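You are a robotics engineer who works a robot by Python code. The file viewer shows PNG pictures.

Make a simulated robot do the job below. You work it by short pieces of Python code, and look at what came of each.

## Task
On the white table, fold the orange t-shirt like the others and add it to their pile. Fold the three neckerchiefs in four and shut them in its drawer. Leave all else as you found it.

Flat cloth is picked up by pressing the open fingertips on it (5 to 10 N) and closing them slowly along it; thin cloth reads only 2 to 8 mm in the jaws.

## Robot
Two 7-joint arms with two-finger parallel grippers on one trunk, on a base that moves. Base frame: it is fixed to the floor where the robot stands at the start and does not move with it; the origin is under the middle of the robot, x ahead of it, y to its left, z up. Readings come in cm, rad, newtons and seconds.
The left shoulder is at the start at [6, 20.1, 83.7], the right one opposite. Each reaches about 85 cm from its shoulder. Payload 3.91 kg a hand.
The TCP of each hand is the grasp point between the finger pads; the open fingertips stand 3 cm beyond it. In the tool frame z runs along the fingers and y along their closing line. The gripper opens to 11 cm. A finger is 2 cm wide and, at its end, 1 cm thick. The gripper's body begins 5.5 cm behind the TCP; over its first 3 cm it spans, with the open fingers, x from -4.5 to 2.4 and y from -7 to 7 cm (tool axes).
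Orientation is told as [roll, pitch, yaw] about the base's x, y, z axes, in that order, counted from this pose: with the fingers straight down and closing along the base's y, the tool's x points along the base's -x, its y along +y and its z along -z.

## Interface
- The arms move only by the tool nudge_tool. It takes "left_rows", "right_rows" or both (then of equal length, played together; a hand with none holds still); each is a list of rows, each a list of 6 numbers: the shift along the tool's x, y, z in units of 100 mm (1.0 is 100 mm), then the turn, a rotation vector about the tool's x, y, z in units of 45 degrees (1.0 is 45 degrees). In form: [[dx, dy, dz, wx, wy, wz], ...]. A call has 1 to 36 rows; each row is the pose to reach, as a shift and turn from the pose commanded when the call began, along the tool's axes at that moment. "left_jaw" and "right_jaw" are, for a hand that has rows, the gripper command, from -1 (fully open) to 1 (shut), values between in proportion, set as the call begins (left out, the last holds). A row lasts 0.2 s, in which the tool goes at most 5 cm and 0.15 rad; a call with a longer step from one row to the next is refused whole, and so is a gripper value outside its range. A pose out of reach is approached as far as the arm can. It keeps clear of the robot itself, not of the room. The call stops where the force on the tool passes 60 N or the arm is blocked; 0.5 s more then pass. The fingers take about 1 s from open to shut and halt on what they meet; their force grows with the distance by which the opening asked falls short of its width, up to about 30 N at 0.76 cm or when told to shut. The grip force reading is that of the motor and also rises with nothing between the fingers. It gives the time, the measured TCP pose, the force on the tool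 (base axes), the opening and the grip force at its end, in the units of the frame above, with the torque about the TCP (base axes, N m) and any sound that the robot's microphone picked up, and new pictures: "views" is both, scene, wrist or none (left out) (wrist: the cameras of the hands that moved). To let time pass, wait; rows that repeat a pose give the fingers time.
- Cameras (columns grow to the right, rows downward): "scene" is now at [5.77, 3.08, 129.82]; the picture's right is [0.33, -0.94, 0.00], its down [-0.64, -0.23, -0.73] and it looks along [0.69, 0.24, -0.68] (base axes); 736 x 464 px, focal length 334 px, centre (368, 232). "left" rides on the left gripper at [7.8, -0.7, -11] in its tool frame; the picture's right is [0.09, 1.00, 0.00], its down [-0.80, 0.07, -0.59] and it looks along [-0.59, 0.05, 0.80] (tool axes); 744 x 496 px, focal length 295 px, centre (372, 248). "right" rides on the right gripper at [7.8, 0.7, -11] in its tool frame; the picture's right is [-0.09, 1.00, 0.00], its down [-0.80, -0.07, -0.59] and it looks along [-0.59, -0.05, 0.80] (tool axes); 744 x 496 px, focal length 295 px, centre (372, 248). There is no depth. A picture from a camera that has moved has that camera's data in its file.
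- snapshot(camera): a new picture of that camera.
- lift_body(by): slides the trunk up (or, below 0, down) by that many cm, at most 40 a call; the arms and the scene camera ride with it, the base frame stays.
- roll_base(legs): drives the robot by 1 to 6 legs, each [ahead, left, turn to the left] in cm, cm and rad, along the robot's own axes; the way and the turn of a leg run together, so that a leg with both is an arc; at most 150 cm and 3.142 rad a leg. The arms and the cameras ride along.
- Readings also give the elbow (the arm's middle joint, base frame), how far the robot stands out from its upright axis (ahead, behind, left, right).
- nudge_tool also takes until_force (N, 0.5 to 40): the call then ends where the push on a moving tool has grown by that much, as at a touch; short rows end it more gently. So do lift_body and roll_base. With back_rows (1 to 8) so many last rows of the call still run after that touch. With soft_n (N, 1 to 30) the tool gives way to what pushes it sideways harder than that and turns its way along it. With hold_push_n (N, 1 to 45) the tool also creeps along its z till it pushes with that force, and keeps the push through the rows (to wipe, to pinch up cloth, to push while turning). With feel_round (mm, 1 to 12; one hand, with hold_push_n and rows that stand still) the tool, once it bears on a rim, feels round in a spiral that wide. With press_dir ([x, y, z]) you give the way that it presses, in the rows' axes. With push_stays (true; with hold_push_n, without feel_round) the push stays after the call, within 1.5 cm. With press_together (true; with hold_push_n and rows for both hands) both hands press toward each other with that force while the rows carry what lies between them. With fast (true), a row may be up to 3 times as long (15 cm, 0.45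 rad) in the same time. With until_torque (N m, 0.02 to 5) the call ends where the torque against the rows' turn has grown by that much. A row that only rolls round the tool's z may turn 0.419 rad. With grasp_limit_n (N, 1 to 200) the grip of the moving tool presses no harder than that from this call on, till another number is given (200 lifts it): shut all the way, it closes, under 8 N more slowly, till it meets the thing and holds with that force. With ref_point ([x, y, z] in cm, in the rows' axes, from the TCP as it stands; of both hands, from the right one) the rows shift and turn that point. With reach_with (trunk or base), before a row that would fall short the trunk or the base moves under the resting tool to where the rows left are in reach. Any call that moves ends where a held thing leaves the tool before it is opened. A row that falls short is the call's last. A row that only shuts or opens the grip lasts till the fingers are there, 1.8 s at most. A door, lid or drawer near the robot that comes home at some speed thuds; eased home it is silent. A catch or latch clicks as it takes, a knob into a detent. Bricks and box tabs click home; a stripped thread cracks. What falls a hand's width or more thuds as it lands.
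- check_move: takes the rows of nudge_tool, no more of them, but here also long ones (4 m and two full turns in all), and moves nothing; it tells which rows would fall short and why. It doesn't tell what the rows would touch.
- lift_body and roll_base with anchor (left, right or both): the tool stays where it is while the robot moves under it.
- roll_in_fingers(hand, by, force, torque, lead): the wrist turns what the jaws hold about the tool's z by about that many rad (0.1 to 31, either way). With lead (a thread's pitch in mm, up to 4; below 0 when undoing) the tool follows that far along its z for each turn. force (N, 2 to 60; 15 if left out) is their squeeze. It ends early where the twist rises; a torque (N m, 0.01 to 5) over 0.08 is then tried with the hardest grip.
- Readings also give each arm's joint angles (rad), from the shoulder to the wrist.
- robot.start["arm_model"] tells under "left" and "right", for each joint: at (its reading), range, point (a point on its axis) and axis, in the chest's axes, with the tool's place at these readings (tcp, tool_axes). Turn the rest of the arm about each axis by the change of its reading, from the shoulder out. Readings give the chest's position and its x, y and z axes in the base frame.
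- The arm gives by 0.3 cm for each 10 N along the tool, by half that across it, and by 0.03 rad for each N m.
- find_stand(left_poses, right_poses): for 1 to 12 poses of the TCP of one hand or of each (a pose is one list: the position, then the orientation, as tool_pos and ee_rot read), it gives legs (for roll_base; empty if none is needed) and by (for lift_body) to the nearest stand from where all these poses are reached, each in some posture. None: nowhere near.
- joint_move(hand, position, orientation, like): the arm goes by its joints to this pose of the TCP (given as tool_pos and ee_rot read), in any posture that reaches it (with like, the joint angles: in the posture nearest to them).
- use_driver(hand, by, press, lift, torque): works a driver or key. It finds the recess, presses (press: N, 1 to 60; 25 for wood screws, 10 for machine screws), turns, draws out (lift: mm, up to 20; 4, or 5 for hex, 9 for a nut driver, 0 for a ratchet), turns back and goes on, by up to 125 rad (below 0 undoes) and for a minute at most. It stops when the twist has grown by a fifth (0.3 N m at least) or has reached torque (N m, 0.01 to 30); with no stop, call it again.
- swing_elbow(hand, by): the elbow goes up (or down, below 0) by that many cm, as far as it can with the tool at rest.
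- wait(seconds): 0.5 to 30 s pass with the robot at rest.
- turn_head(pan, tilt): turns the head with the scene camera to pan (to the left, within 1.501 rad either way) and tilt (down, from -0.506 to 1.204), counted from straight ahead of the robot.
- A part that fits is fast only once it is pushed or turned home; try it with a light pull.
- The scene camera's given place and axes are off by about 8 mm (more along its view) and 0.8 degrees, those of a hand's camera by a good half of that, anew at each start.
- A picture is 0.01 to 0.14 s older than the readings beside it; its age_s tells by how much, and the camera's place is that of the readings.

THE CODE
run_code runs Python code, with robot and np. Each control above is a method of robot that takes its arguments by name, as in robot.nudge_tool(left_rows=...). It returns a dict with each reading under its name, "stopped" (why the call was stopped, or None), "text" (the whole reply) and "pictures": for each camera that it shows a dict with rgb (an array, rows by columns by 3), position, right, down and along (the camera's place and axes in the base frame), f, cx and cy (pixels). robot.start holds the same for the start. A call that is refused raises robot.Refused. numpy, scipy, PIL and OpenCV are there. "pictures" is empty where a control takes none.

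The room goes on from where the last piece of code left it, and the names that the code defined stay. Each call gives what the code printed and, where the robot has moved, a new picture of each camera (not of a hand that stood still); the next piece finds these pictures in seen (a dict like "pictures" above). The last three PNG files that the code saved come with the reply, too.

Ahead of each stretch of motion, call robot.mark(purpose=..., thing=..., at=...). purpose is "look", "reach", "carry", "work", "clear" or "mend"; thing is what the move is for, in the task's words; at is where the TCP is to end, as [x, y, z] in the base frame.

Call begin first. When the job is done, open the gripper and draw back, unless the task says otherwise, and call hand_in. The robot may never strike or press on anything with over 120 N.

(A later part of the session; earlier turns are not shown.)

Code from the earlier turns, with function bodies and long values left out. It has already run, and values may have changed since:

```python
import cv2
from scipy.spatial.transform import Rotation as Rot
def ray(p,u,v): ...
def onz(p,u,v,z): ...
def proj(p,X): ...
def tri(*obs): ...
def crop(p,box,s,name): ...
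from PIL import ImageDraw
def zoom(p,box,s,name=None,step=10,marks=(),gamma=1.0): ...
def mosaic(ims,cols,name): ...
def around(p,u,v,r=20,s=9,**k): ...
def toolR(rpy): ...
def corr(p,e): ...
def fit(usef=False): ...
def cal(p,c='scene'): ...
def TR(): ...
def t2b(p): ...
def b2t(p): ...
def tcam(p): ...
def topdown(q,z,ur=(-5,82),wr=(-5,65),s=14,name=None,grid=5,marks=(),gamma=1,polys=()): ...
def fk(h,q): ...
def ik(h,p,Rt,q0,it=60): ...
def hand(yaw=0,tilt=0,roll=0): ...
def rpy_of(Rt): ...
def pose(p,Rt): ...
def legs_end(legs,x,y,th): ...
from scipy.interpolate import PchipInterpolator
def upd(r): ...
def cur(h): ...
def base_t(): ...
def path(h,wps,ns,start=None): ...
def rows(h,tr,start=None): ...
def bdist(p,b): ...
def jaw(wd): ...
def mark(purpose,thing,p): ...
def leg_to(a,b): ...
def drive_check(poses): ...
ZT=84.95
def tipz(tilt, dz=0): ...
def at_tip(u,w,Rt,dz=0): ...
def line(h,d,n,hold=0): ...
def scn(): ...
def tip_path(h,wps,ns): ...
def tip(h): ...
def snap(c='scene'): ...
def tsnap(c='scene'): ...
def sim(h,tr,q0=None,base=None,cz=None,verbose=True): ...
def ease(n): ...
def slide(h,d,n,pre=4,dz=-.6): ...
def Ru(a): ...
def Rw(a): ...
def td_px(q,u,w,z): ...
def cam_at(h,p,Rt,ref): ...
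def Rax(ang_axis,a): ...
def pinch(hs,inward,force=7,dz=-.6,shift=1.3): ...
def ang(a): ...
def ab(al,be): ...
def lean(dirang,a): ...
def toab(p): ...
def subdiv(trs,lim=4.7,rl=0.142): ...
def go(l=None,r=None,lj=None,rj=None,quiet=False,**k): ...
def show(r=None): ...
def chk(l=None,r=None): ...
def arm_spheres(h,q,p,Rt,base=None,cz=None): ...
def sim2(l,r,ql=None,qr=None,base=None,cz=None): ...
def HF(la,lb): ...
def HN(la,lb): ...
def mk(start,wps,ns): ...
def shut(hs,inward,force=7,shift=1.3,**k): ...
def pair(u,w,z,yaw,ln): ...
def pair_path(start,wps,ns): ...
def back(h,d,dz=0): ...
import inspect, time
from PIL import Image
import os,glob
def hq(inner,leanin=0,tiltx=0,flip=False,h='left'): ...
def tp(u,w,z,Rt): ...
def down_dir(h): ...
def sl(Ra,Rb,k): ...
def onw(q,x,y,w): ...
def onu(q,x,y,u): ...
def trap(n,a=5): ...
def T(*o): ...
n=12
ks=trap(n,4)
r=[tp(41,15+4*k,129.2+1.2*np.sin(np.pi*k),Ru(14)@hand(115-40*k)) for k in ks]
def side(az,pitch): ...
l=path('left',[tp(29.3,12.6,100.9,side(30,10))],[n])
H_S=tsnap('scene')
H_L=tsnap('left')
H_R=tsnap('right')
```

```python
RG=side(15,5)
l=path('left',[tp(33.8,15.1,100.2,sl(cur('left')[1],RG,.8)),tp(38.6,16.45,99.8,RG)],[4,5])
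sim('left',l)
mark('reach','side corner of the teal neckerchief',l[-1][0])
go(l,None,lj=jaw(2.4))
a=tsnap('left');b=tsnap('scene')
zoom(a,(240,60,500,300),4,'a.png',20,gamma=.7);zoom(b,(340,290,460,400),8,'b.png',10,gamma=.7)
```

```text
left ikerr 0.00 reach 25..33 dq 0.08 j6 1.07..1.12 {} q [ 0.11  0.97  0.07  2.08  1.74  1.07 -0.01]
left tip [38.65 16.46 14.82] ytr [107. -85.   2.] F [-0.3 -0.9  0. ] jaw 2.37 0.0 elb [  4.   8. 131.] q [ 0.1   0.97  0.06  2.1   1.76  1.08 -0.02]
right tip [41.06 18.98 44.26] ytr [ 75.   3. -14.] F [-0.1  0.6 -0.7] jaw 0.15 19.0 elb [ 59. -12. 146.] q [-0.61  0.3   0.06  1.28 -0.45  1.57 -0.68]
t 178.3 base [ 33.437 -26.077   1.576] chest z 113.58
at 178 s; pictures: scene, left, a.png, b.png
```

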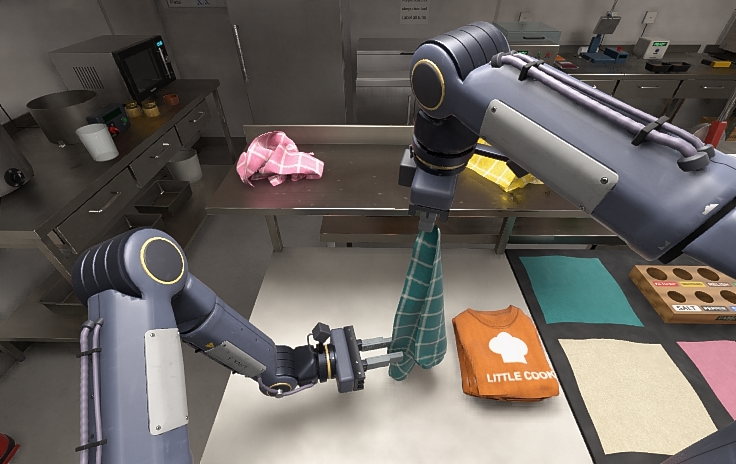

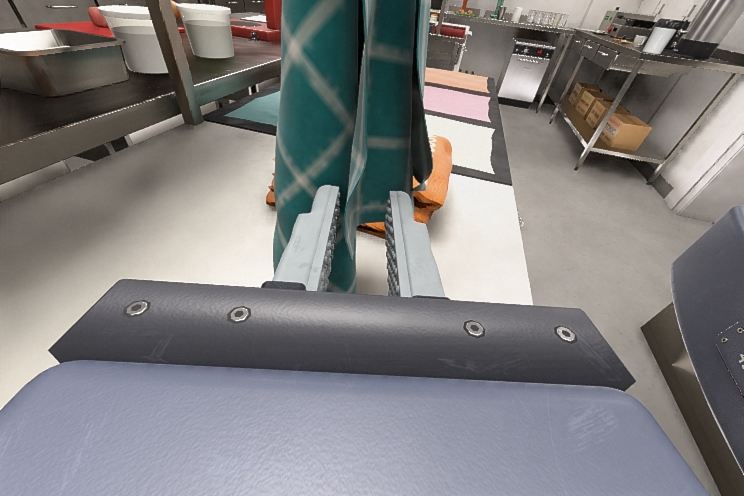

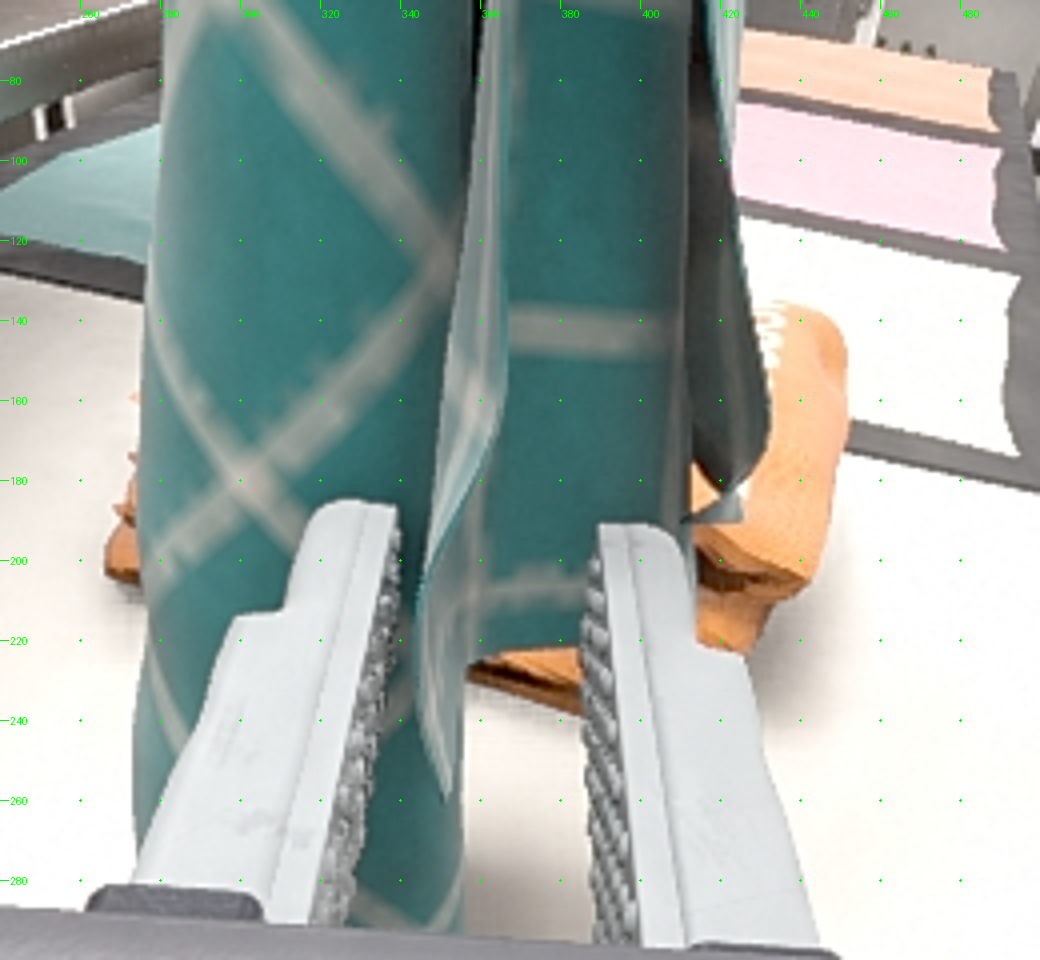

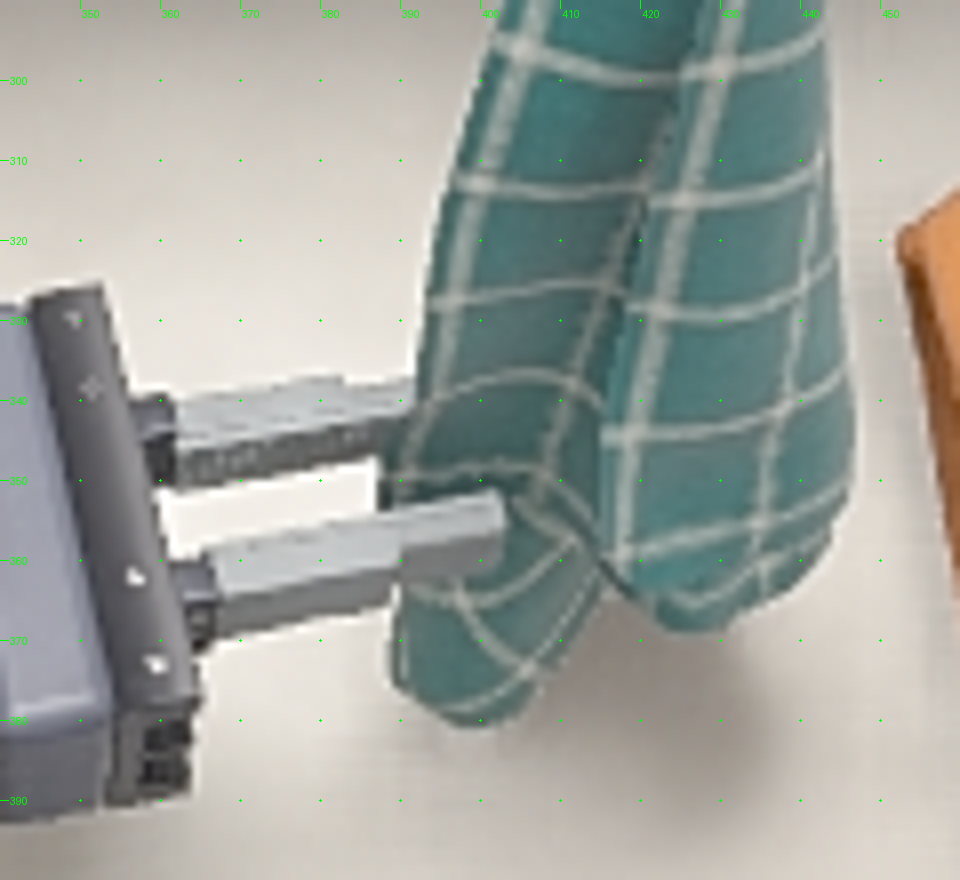

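```python
go([cur('left')],None,lj=1,grasp_limit_n=20)
def level_path(ML,RLe,RRe,sep,n=20,lift=3):
    pl,Rl=cur('left');pr,Rr=cur('right'); tl=pl+Rl@[0,0,3.];tr_=pr+Rr@[0,0,3.]
    M0_=(tl+tr_)/2; d0=tr_-tl; s0=np.linalg.norm(d0); d0/=s0
    rv=np.cross(d0,[1,0,0]); rv=rv/np.linalg.norm(rv)*np.arccos(d0[0])
    l=[];r=[]
    for k in trap(n,4):
        M=M0_+(np.array(ML)-M0_)*k+[0,0,lift*np.sin(np.pi*k)]; d=Rot.from_rotvec(rv*k).apply(d0); s=s0+(sep-s0)*k-.8*np.sin(np.pi*k)
        l.append(tp(*(M-d*s/2),sl(Rl,RLe,k))); r.append(tp(*(M+d*s/2),sl(Rr,RRe,k)))
    return l,r,s0
def HL(beta,alpha=3,yaw=90): return Ru(beta)@Rw(alpha)@hand(yaw)
def HR(beta,alpha=30,yaw=90): return Ru(beta)@Rw(-alpha)@hand(yaw)
l,r,s0=level_path([23,13,119.5],HL(15),HR(15),29.2); print(s0)
sim2(l,r); print(robot.check_move(left_rows=rows('left',l),right_rows=rows('right',r))['text'])
```

```text
left tip [38.66 16.49 14.76] ytr [106. -85.   1.] F [-0.2 -0.5  0. ] jaw 0.18 18.1 elb [  4.   8. 131.] q [ 0.1   0.97  0.06  2.09  1.76  1.08 -0.02]
right tip [41.07 18.99 44.26] ytr [ 75.   3. -14.] F [ 0.1  0.4 -0.2] jaw 0.15 20.1 elb [ 59. -12. 146.] q [-0.61  0.3   0.06  1.28 -0.45  1.57 -0.68]
t 180.5 base [ 33.437 -26.077   1.576] chest z 113.58
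29.703119333963077
left ikerr 0.00 reach 30..40 dq 0.18 j6 0.81..1.22 {} q [-0.3  -0.1  -0.14  1.82 -0.36  1.22  1.77]
right ikerr 0.00 reach 38..52 dq 0.07 j6 0.92..1.57 {} q [-0.39  0.05  0.04  1.89  0.09  0.92 -1.3 ]
arms (20.6, 'cam', 'bo', 19) j7 [ 0.  -1.3] [ 1.77 -0.7 ]
every row is in reach
at 181 s; pictures: scene, left
```

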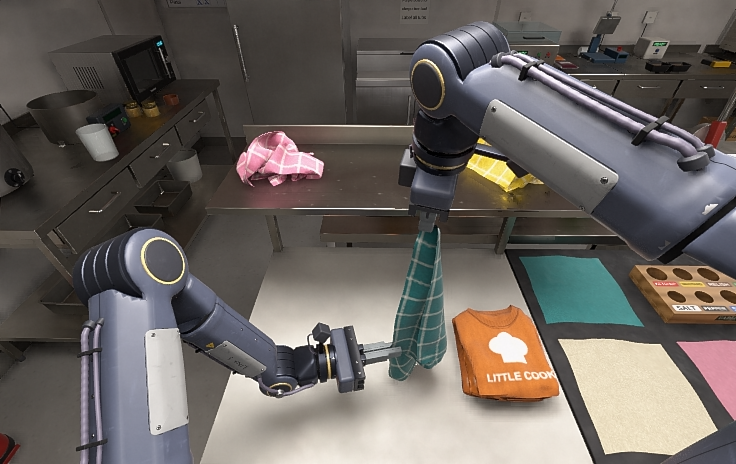

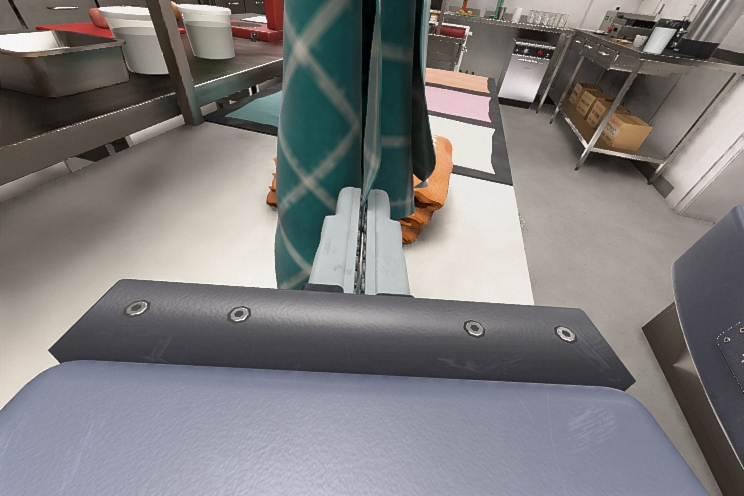

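```python
mark('work','spread the teal neckerchief',l[-1][0])
go(l+[l[-1]]*3,r+[r[-1]]*3)
```

```text
left tip [ 8.44 12.93 34.64] ytr [ 89.  -3. -15.] F [ 1.7  0.1 -0.3] jaw 0.18 18.3 elb [  1. -24. 145.] q [-0.24 -0.11 -0.08  1.83 -0.36  1.22  1.78]
right tip [37.56 12.98 34.58] ytr [ 98.  29. -17.] F [-1.9  0.3  0.1] jaw 0.15 19.3 elb [ 65. -19. 146.] q [-0.39  0.04  0.04  1.9   0.09  0.93 -1.29]
t 185.3 base [ 33.437 -26.077   1.576] chest z 113.58
at 185 s; pictures: scene, right, left
```

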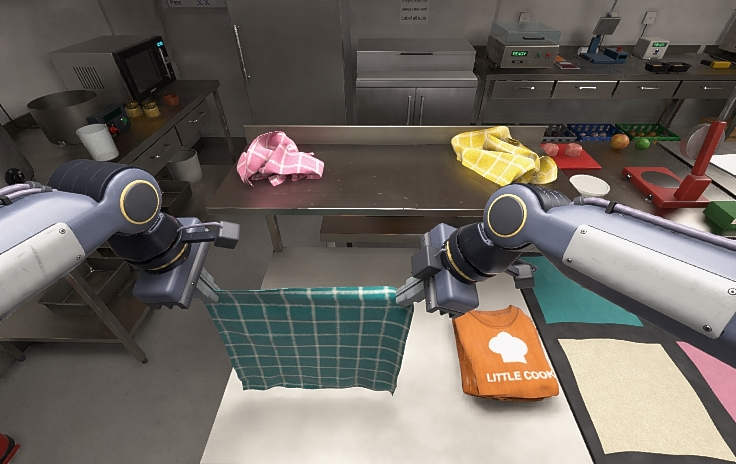

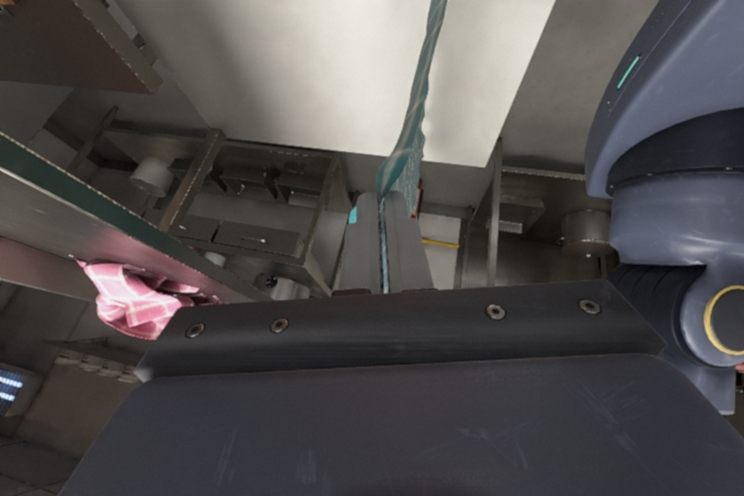

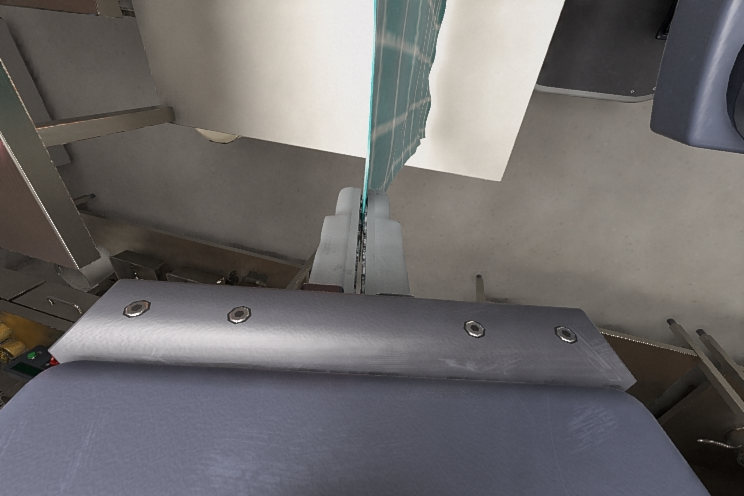

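```python
H_S=tsnap('scene')
def frontview(q,w,ur,zr,s,name,gamma=.7):
    us=np.arange(ur[0],ur[1],1/s)+.5/s; zs=np.arange(zr[1],zr[0],-1/s)-.5/s
    U,Z=np.meshgrid(us,zs); X=np.stack([U,np.full_like(U,w),Z],-1)-q['position']
    zz=X@q['along']; mx=(q['cx']+q['f']*(X@q['right'])/zz-.5).astype(np.float32); my=(q['cy']+q['f']*(X@q['down'])/zz-.5).astype(np.float32)
    out=cv2.remap(q['rgb'],mx,my,cv2.INTER_CUBIC); im=Image.fromarray((255*(out/255.)**gamma).astype(np.uint8)); d=ImageDraw.Draw(im)
    for u in range(int(np.ceil(ur[0]/5))*5,int(ur[1])+1,5):
        d.text(((u-ur[0])*s+2,2),str(u),fill=(255,0,0))
        for z in range(int(np.ceil(zr[0]/5))*5,int(zr[1])+1,5):
            x,y=(u-ur[0])*s,(zr[1]-z)*s; d.line([x-3,y,x+3,y],fill=(255,0,0)); d.line([x,y-3,x,y+3],fill=(255,0,0))
            if u==int(np.ceil(ur[0]/5))*5: d.text((2,y-10),str(z),fill=(255,0,0))
    im.save(name)
frontview(H_S,13,(0,46),(83,126),22,'a.png')
zoom(H_S,(180,260,440,410),5.5,'b.png',10,gamma=.7)
```

```text
at 187 s; pictures: a.png, b.png
```

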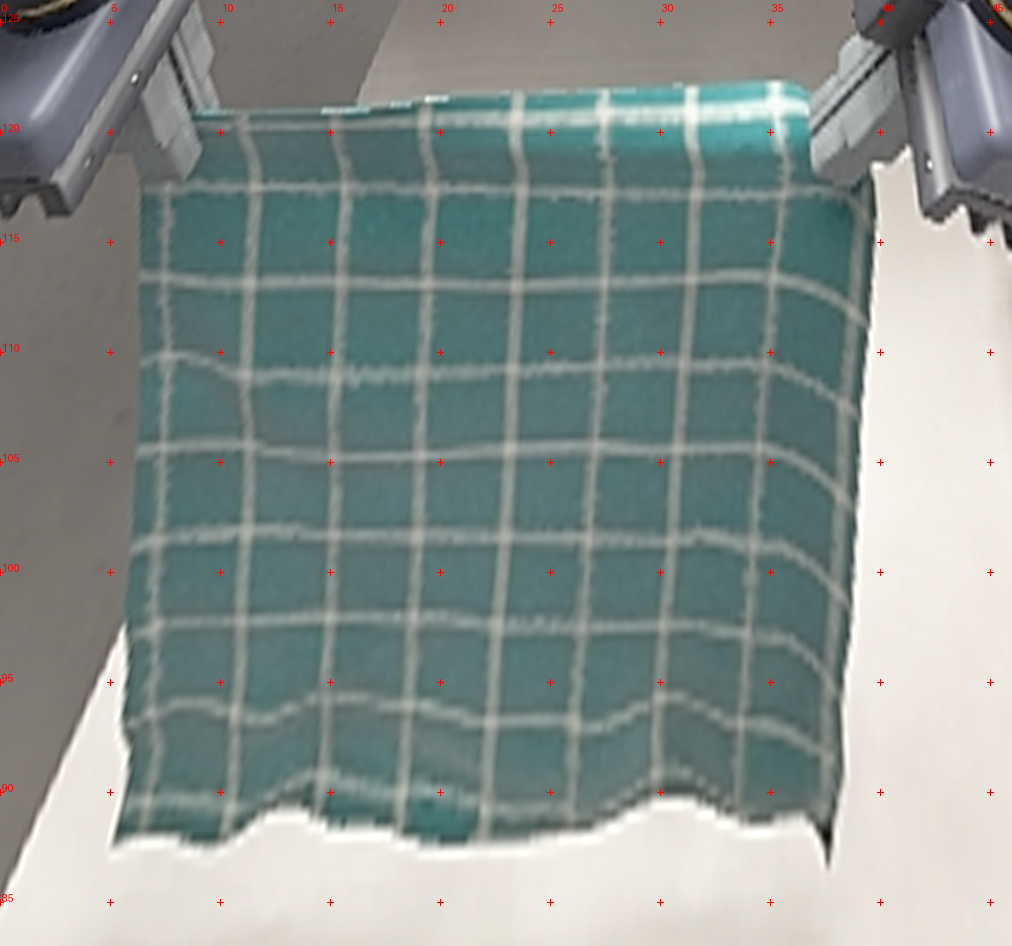

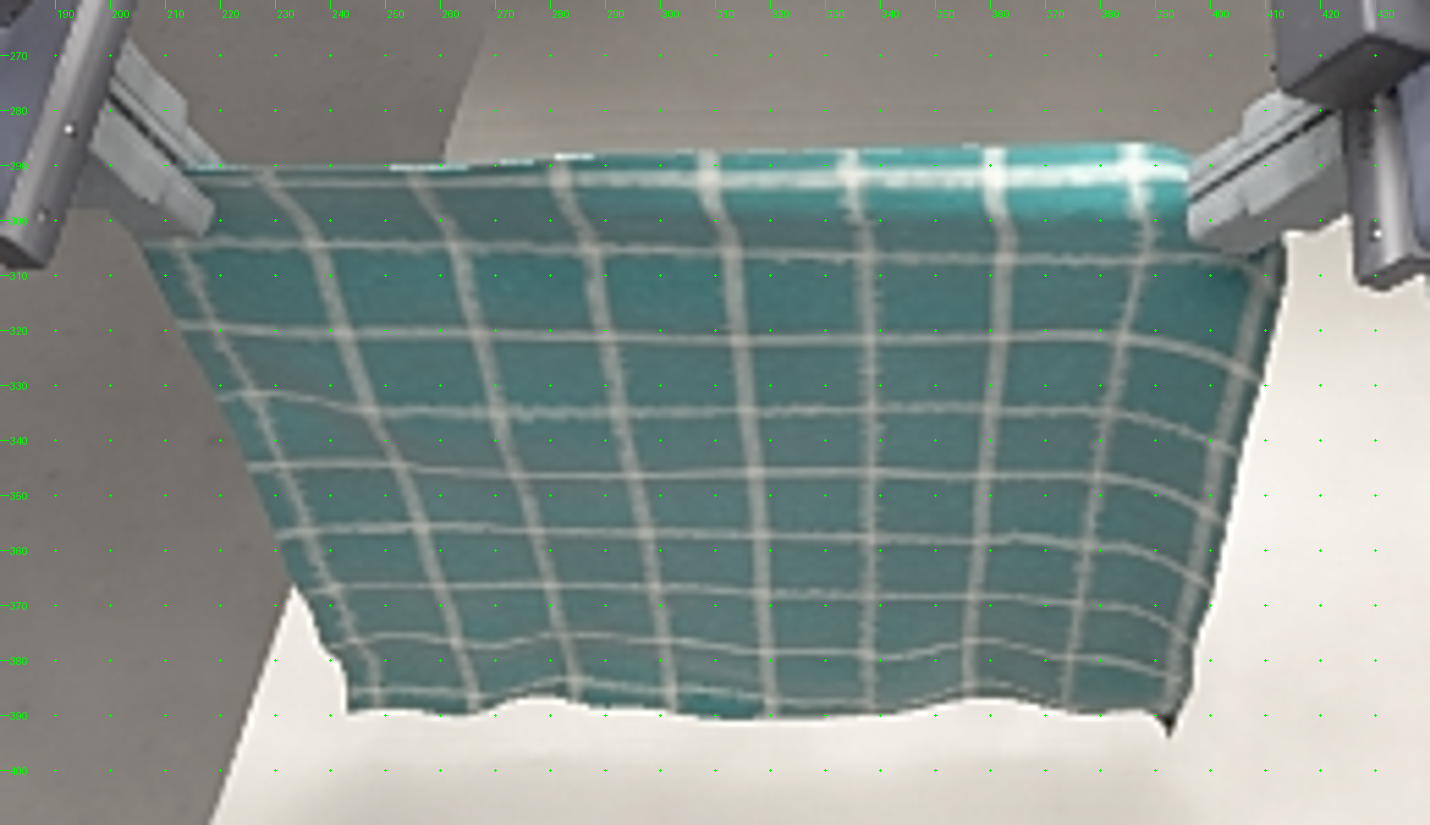

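```python
def two(wps,ns,ul,ur,aL=3,aR=30,yL=90,yR=90):
    """wps: (w,height,beta)"""
    l=tip_path('left',[(ul,w,h,HL(b,aL,yL)) for w,h,b in wps],ns); r=tip_path('right',[(ur,w,h,HR(b,aR,yR)) for w,h,b in wps],ns)
    return l,r
for b in (45,55):
    l,r=two([(19,31,22),(29,23.5,40),(41,17,b)],[5,6,8],8.6,37.4)
    sim2(l,r)
```

```text
left ikerr 0.00 reach 37..45 dq 0.12 j6 0.08..1.17 {'shelf': (1.0, 'body', 15)} q [-0.04  0.68 -0.18  1.6  -0.52  0.08  1.85]
right ikerr 0.00 reach 37..47 dq 0.10 j6 0.09..0.89 {'shelf': (1.2, 'body', 15)} q [ 0.09  0.85  0.3   1.53  0.18  0.1  -2.06]
arms (20.2, 'cam', 'bo', 18) j7 [ 1.75 -2.06] [ 1.86 -1.32]
left ikerr 0.00 reach 37..43 dq 0.12 j6 -0.27..1.17 {'shelf': (2.2, 'body', 15)} q [-0.2   0.72 -0.44  1.72 -0.51 -0.27  1.94]
right ikerr 0.00 reach 37..45 dq 0.10 j6 -0.14..0.89 {'shelf': (2.2, 'body', 15)} q [ 0.24  0.9   0.48  1.63  0.05 -0.14 -2.14]
arms (20.2, 'cam', 'bo', 18) j7 [ 1.75 -2.14] [ 1.94 -1.32]
at 187 s; pictures: none, as the robot has not moved
```

```python
l,r=two([(18.5,31,20),(27.5,23.5,32),(38,17,40)],[5,6,8],8.6,37.4)
sim2(l,r)
mark('work','fold the teal neckerchief',l[-1][0])
go(l+[l[-1]]*2,r+[r[-1]]*2)
```

```text
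left ikerr 0.00 reach 39..44 dq 0.09 j6 0.18..1.18 {'shelf': (1.1, 'body', 15)} q [-0.05  0.62 -0.18  1.65 -0.42  0.18  1.75]
right ikerr 0.00 reach 38..45 dq 0.07 j6 0.16..0.89 {'shelf': (1.2, 'body', 15)} q [ 0.05  0.78  0.24  1.6   0.21  0.16 -2.  ]
arms (20.2, 'cam', 'bo', 18) j7 [ 1.74 -2.  ] [ 1.77 -1.31]
left tip [ 8.62 38.   17.  ] ytr [ 88.  -2. -40.] F [ 0.1 -0.3 -0.4] jaw 0.18 17.4 elb [  5.  -1. 140.] q [-0.06  0.6  -0.19  1.67 -0.42  0.17  1.75]
right tip [37.32 38.03 17.11] ytr [111.  22. -44.] F [-0.9  0.5  0.5] jaw 0.15 19.8 elb [ 63.   3. 136.] q [ 0.04  0.76  0.24  1.61  0.22  0.15 -2.01]
t 191.1 base [ 33.437 -26.077   1.576] chest z 113.55
at 191 s; pictures: scene, right, left
```

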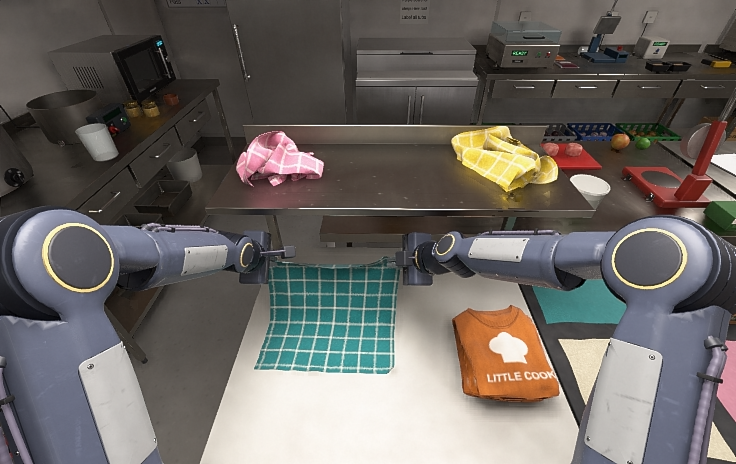

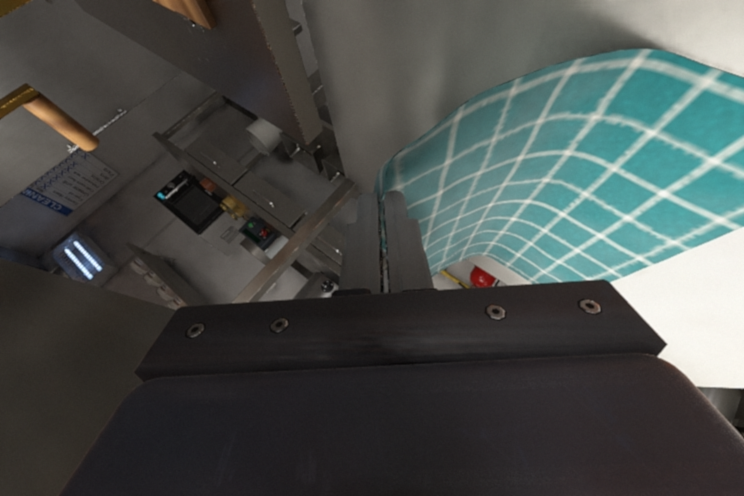

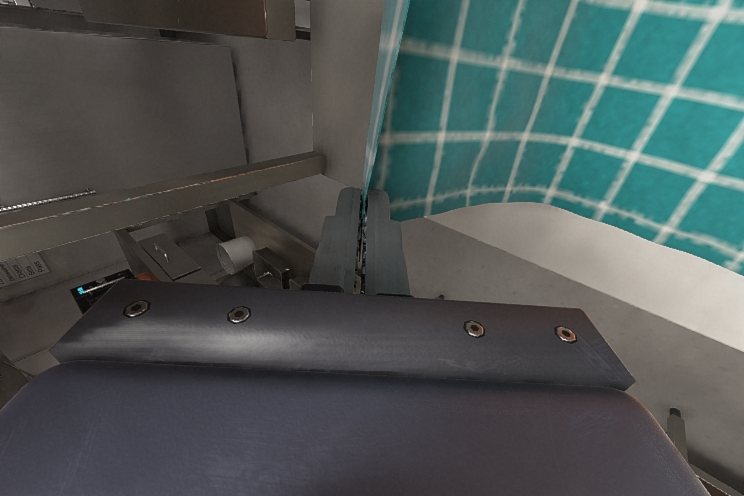

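```python
K_S=tsnap('scene');K_L=tsnap('left');K_R=tsnap('right')
topdown(K_S,ZT+.15,(0,48),(8,48),26,'a.png',gamma=.8)
Image.fromarray(K_L['rgb']).crop((150,0,650,300)).resize((1250,750),Image.LANCZOS).save('b.png')
Image.fromarray(K_R['rgb']).crop((150,0,650,300)).resize((1250,750),Image.LANCZOS).save('c.png')
```

```text
at 191 s; pictures: a.png, b.png, c.png
```

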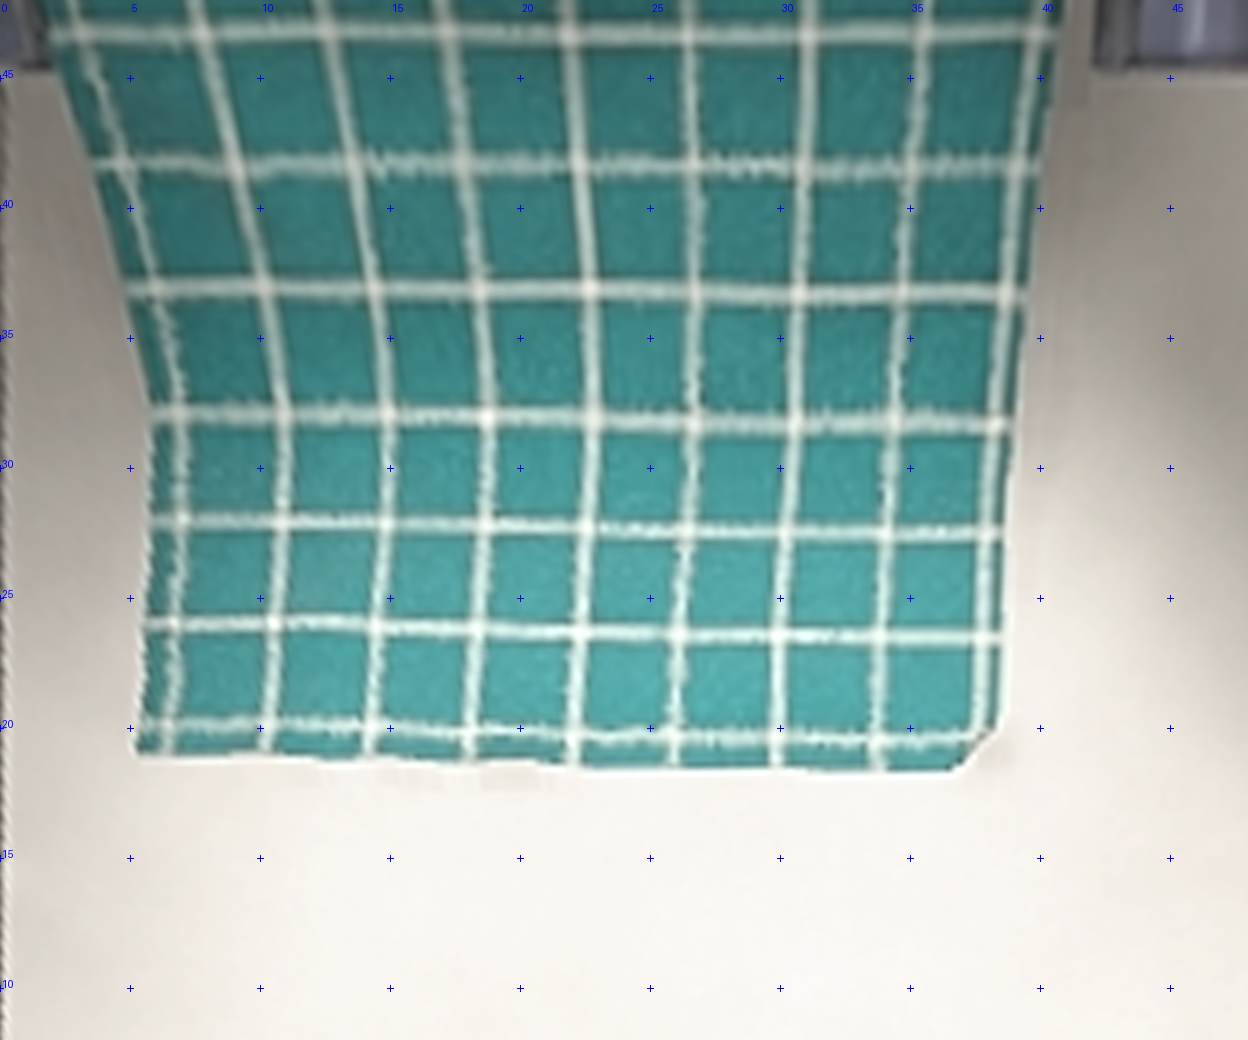

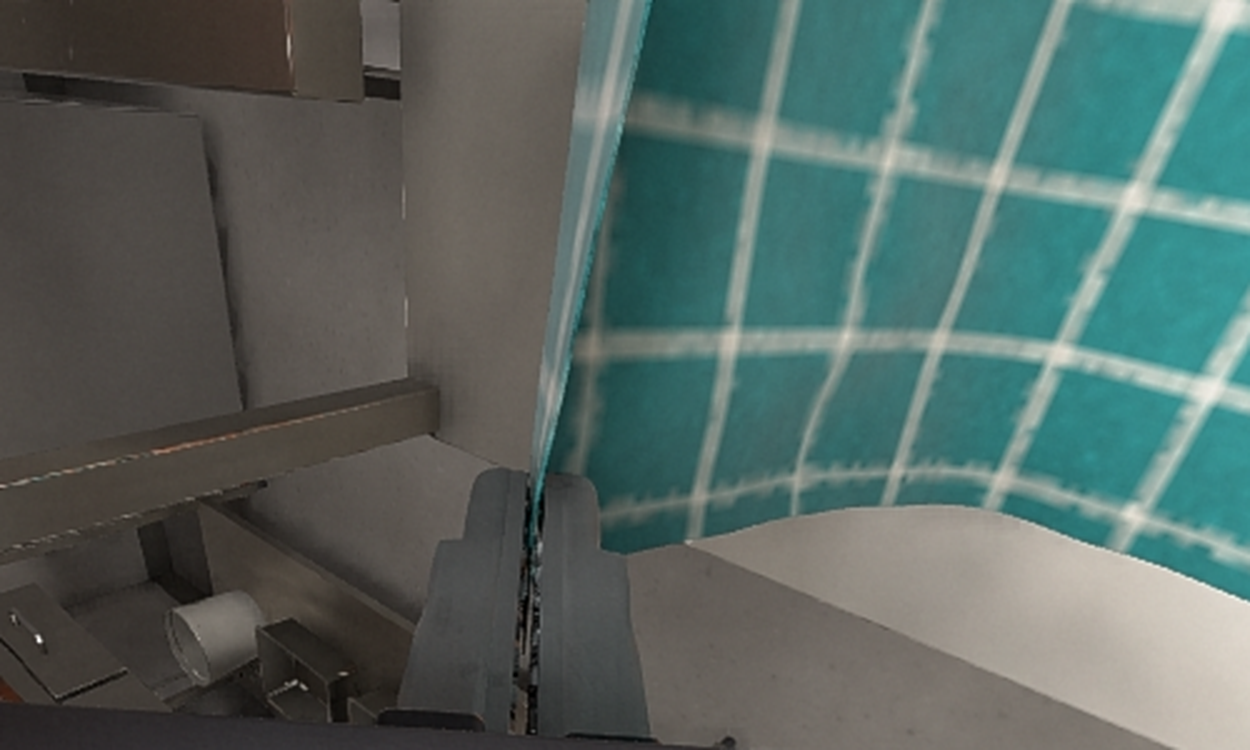

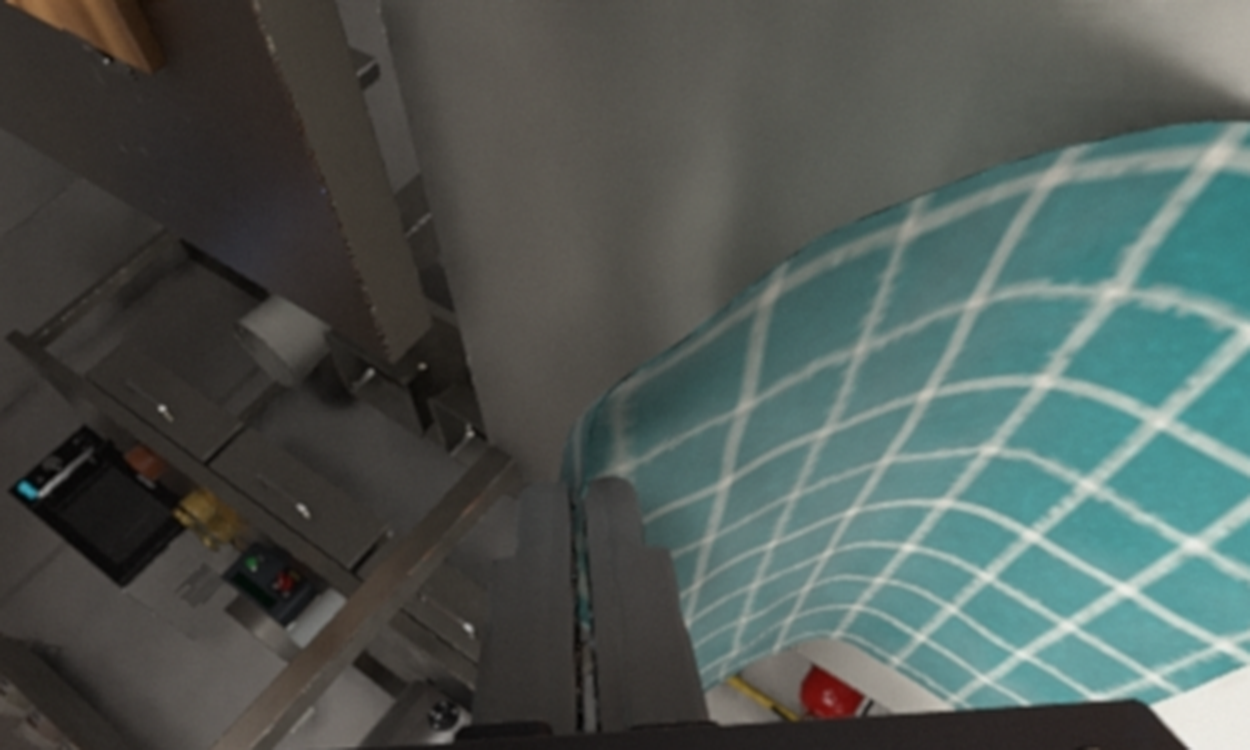

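```python
try:
    import numba; print('numba')
except Exception as e: print('no numba')
import shutil; print(shutil.which('gcc'),shutil.which('cc'),os.cpu_count())
class Rod:
    # nodes 0 (free edge) .. N-1 (fingertip); batch over parameters
    def __init__(s,L,ell,mu,x0,h0,N=40):
        s.N=N;s.ds=L/(N-1);s.ell=np.atleast_1d(ell).astype(float);s.mu=np.atleast_1d(mu).astype(float);B=len(s.ell)
        s.p=np.zeros((B,N),complex)+x0+1j*(h0-s.ds*np.arange(N)[::-1]);s.v=np.zeros((B,N),complex);s.g=np.zeros((B,3))+[x0,h0,0.]
    def run(s,goal,T,dt=1.5e-4,damp=2.0,muc=.8):
        goal=np.zeros_like(s.g)+goal;g0=s.g.copy();n=int(T/dt);ds=s.ds;Bn=(981*s.ell**3)[:,None];EA=5e6;ar=np.arange(len(s.ell))[:,None];idx=np.arange(s.N)[None]
        for i in range(n):
            g=g0+(goal-g0)*(i+1)/n; tipp=g[:,0]+1j*g[:,1]; dirn=np.exp(1j*(np.pi/2+np.radians(g[:,2])))
            s.p[:,-1]=tipp; P=np.concatenate([s.p,(tipp+dirn*ds)[:,None]],1)
            e=np.diff(P,axis=1);ln=np.abs(e);t=e/ln
            f=EA*(ln/ds-1)*t; th=np.angle(t[:,1:]*np.conj(t[:,:-1])); M=Bn*th/ds
            Mm=np.concatenate([np.zeros((len(M),1)),M,np.zeros((len(M),1))],1); f=f+(Mm[:,:-1]-Mm[:,1:])*1j*t/ln
            F=f.copy(); F[:,1:]-=f[:,:-1]
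            s.v+=dt*(F/ds-981j); dv=np.diff(s.v,axis=1)*.02; s.v[:,:-1]+=dv; s.v[:,1:]-=dv; s.v*=1-damp*dt
            if i%20==0:
                apex=np.argmax(s.p.real-1e3*(s.p.imag>4),axis=1)[:,None]; top=(idx>apex+1)&(s.p.real>s.p[:,:1].real)&(s.p.real<s.p.real[ar,apex]-1.5)
                j=np.clip(np.round((s.p.real-s.p[:,:1].real)/ds).astype(int),0,s.N-1)
            pen=np.where(top,np.maximum(0,-(s.p.imag-.2)/dt*.2-s.v.imag),0)*(s.p.imag<.21)
            if pen.any():
                rel=s.v.real-s.v.real[ar,j]; jt=-np.clip(rel*.3,-muc*pen,muc*pen); s.v+=jt+1j*pen; np.add.at(s.v,(np.broadcast_to(ar,j.shape),j),-(jt+1j*pen))
            jn=np.maximum(0,-s.p.imag/dt-s.v.imag); mu=s.mu[:,None]
            s.v+=1j*jn-np.clip(s.v.real,-mu*jn,mu*jn); s.v[:,-1]=0; s.p+=dt*s.v
        s.g=goal
def draw_rods(frames,name,xr=(10,45),s=14,cols=4):
    B=len(frames[0]);W=int((xr[1]-xr[0])*s);H=int(20*s); im=Image.new('RGB',(W*cols,H*((B+cols-1)//cols)),'white'); d=ImageDraw.Draw(im)
    for b in range(B):
        ox,oy=(b%cols)*W,(b//cols)*H+H-12
        for x in range(xr[0],xr[1],5): d.text((ox+(x-xr[0])*s,oy),str(x),fill='gray')
        for k,fr in enumerate(frames): d.line([(ox+(z.real-xr[0])*s,oy-z.imag*s) for z in fr[b]],fill=['red','blue','green','orange','purple','black'][k%6])
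    im.save(name)
t0=time.time()
E=[1.4,1.4,1.4,1.8,1.8,1.8,2.2,2.2,2.2];MU=[.12,.2,.35]*3
rod=Rod(31.3,E,MU,13,34.6); rod.g[:,2]=15
for goal,Tt in [((18.5,31,20),1),((27.5,23.5,32),1.2),((35,18.5,38),.9),((38,17,40),.7),((38,17,40),1)]: rod.run(goal,Tt)
print(time.time()-t0)
ss=np.array([0,1.15,5.05,9,12.9,16.8,20.7,24.6])
for b in range(9):
    z=np.interp(ss,np.arange(40)*rod.ds,rod.p[b].real)+1j*np.interp(ss,np.arange(40)*rod.ds,rod.p[b].imag); print(E[b],MU[b],[(round(float(x.real),1),round(float(x.imag),1)) for x in z[[0,3,4,5,6,7]]])
```

```text
no numba
None None 2
2.5902857780456543
1.4 0.12 [(20.4, 0.0), (29.4, 0.0), (33.3, 0.1), (36.0, 2.7), (36.9, 6.4), (37.5, 10.3)]
1.4 0.2 [(19.5, 0.0), (28.5, 0.0), (32.4, 0.2), (35.1, 2.8), (36.4, 6.5), (37.2, 10.3)]
1.4 0.35 [(18.1, 0.0), (27.1, -0.0), (30.9, 0.5), (33.7, 3.2), (35.4, 6.7), (36.7, 10.4)]
1.8 0.12 [(20.4, 0.0), (29.4, 0.0), (33.3, 0.1), (36.0, 2.7), (37.1, 6.4), (37.6, 10.3)]
1.8 0.2 [(19.5, 0.0), (28.5, -0.0), (32.4, 0.2), (35.2, 2.8), (36.5, 6.5), (37.3, 10.3)]
1.8 0.35 [(18.2, 0.0), (27.2, 0.0), (31.0, 0.6), (33.8, 3.2), (35.6, 6.7), (36.8, 10.4)]
2.2 0.12 [(20.4, 0.0), (29.4, 0.0), (33.3, 0.2), (36.1, 2.7), (37.2, 6.5), (37.8, 10.3)]
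2.2 0.2 [(19.6, 0.0), (28.6, -0.0), (32.5, 0.3), (35.3, 2.9), (36.6, 6.5), (37.5, 10.3)]
2.2 0.35 [(18.3, 0.0), (27.3, 0.0), (31.1, 0.6), (33.9, 3.2), (35.7, 6.7), (36.9, 10.4)]
at 191 s; pictures: none, as the robot has not moved
```

```python
import copy
def smooth2(p0,wps,ns):
    ts=np.r_[0,np.cumsum(ns)]; return PchipInterpolator(ts,np.array([p0]+list(wps),float))(np.arange(1,ts[-1]+1))
E=[1.3,1.9,2.5,3.0]*2;MU=[.25]*4+[.35]*4
rod0=Rod(30.8,E,MU,13,34.2); rod0.g[:,2]=15
for goal,Tt in [((18.5,31,20),1),((27.5,23.5,32),1.2),((35,18.5,38),.9),((38,17,40),.7),((38,17,40),1)]: rod0.run(goal,Tt)
e0=rod0.p[:,0].real.copy(); print(e0.round(1))
def tryfold(wps,ns,name=None):
    rod=copy.deepcopy(rod0); fr=[rod.p.copy()]
    # waypoints relative to each rod's own edge
    P=smooth2((38-18.9,17,40),wps,ns)
    for i,g in enumerate(P):
        G=np.tile(g,(len(E),1)); G[:,0]+=18.9+(e0-18.9)*(i+1)/len(P); rod.run(G,.2)
        if i%4==3: fr.append(rod.p.copy())
    rod.run(G,.4); fr.append(rod.p.copy())
    ap=np.argmax(rod.p.real,axis=1)
    print('edge slid',(rod.p[:,0].real-e0).round(1),'\n tip-edge',(rod.p[:,-1].real-rod.p[:,0].real).round(1),'\n apex s',(ap*rod.ds).round(1),'apex x',(rod.p.real.max(1)-rod.p[:,0].real).round(1),'\n loop h',[round(float(p[(p.real>p.real.max()-5)].imag.max()),1) for p in rod.p])
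    if name: draw_rods(fr,name,(14,42),13)
tryfold([(13,12.5,42),(6.5,6.5,45),(2.6,1.7,45)],[5,6,6],'a.png')
tryfold([(11,13.5,42),(4.5,7.5,45),(2.6,1.7,45)],[6,6,5],'b.png')
```

```text
[19.7 19.8 19.8 19.9 18.9 19.  19.1 19.3]
edge slid [-0. -0. -0. -0. -0. -0. -0. -0.] 
 tip-edge [2.6 2.6 2.6 2.6 2.6 2.6 2.6 2.6] 
 apex s [16.6 16.6 16.6 16.6 16.6 16.6 16.6 16.6] apex x [16.1 15.9 15.7 15.5 16.1 15.9 15.7 15.5] 
 loop h [1.1, 1.7, 2.3, 2.7, 1.1, 1.7, 2.3, 2.7]
edge slid [-0.   0.   1.3  0.  -0.   0.   0.4  0. ] 
 tip-edge [2.6 2.6 1.3 2.6 2.6 2.6 2.2 2.6] 
 apex s [15.  15.  15.8 16.6 15.  15.  15.8 16.6] apex x [14.5 14.5 15.  15.5 14.7 14.7 15.5 15.5] 
 loop h [1.1, 1.7, 2.3, 2.7, 1.1, 1.7, 2.2, 2.7]
at 191 s; pictures: a.png, b.png
```

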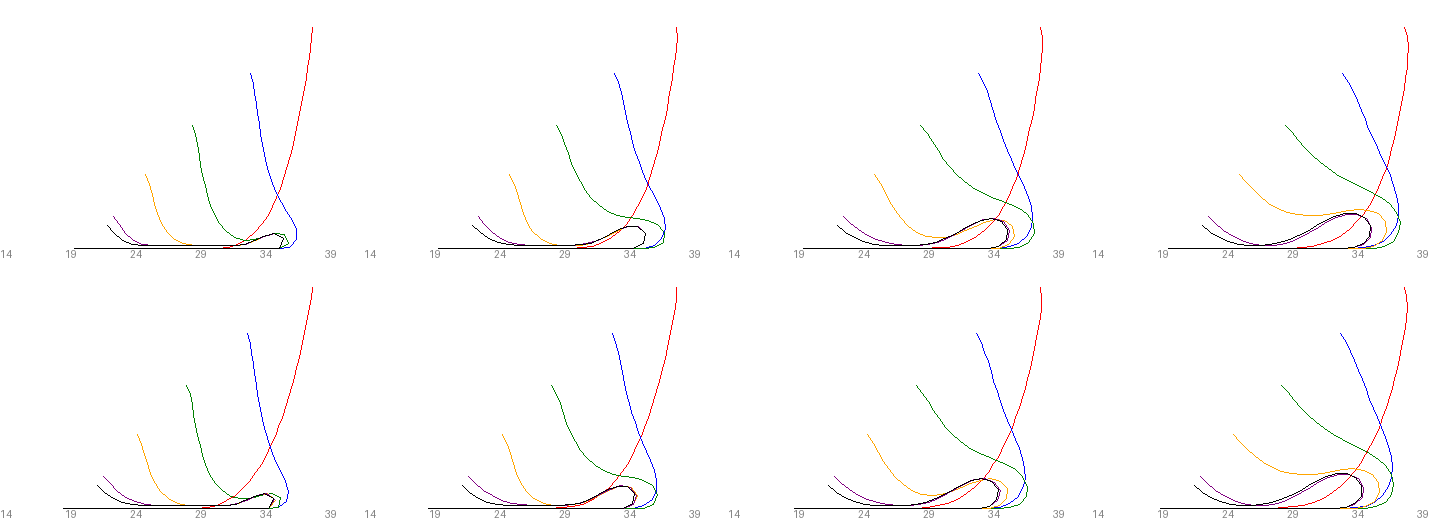

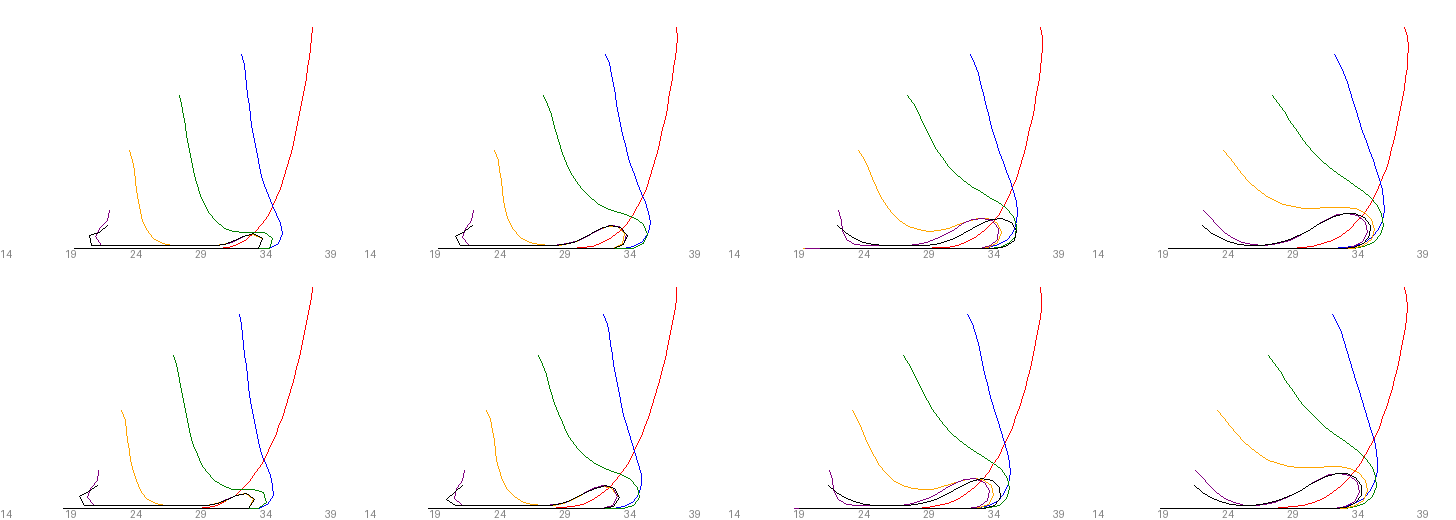

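```python
def foldback(eL,eR,ul,ur,aL=3,aR=30,yL=90,yR=90,bite=2.8,ns=(5,6,7)):
    out=[]
    for h,e,u,H,a,y in(('left',eL,ul,HL,aL,yL),('right',eR,ur,HR,aR,yR)):
        u0=tip(h)[0]; hz=1.75+.4*np.sin(np.radians(a))
        out.append(tip_path(h,[(u0+(u-u0)*k,e+x,z,H(b,a,y)) for k,x,z,b in((.4,13,12.2,42),(.85,6.9,6.2,44),(1,bite,hz,45))],ns))
    return out
l,r=foldback(19.0,18.35,7.5,36.3)
sim2(l,r)
mark('work','fold the teal neckerchief',l[-1][0])
go(l+[l[-1]],r+[r[-1]])
K_S=tsnap('scene');K_L=tsnap('left');K_R=tsnap('right')
topdown(K_S,ZT+.4,(0,48),(10,42),28,'a.png',gamma=.8)
```

```text
left ikerr 0.00 reach 28..43 dq 0.07 j6 -0.80..0.11 {'shelf': (3.5, 'body', 0), 'top': (3.3, 'body', 17)} q [-0.05  0.87 -0.48  2.24 -0.36 -0.8   1.65]
right ikerr 0.00 reach 30..44 dq 0.06 j6 -0.70..0.10 {'shelf': (3.7, 'body', 0), 'top': (2.3, 'body', 17)} q [ 0.38  1.1   0.43  2.18 -0.08 -0.7  -2.13]
arms (20.0, 'cam', 'bo', 2) j7 [ 1.65 -2.13] [ 1.77 -2.03]
left tip [ 7.51 21.82  1.72] ytr [ 88.  -2. -45.] F [ 0.5 -0.6 -0.3] jaw 0.18 18.0 elb [  7.   6. 135.] q [-0.04  0.86 -0.47  2.26 -0.35 -0.81  1.63]
right tip [36.3  21.09  1.98] ytr [112.  21. -49.] F [-1.2  0.9  0.5] jaw 0.15 18.8 elb [ 69.   8. 124.] q [ 0.38  1.09  0.44  2.2  -0.08 -0.7  -2.13]
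t 195.5 base [ 33.437 -26.077   1.576] chest z 113.54
at 195 s; pictures: scene, right, left, a.png
```

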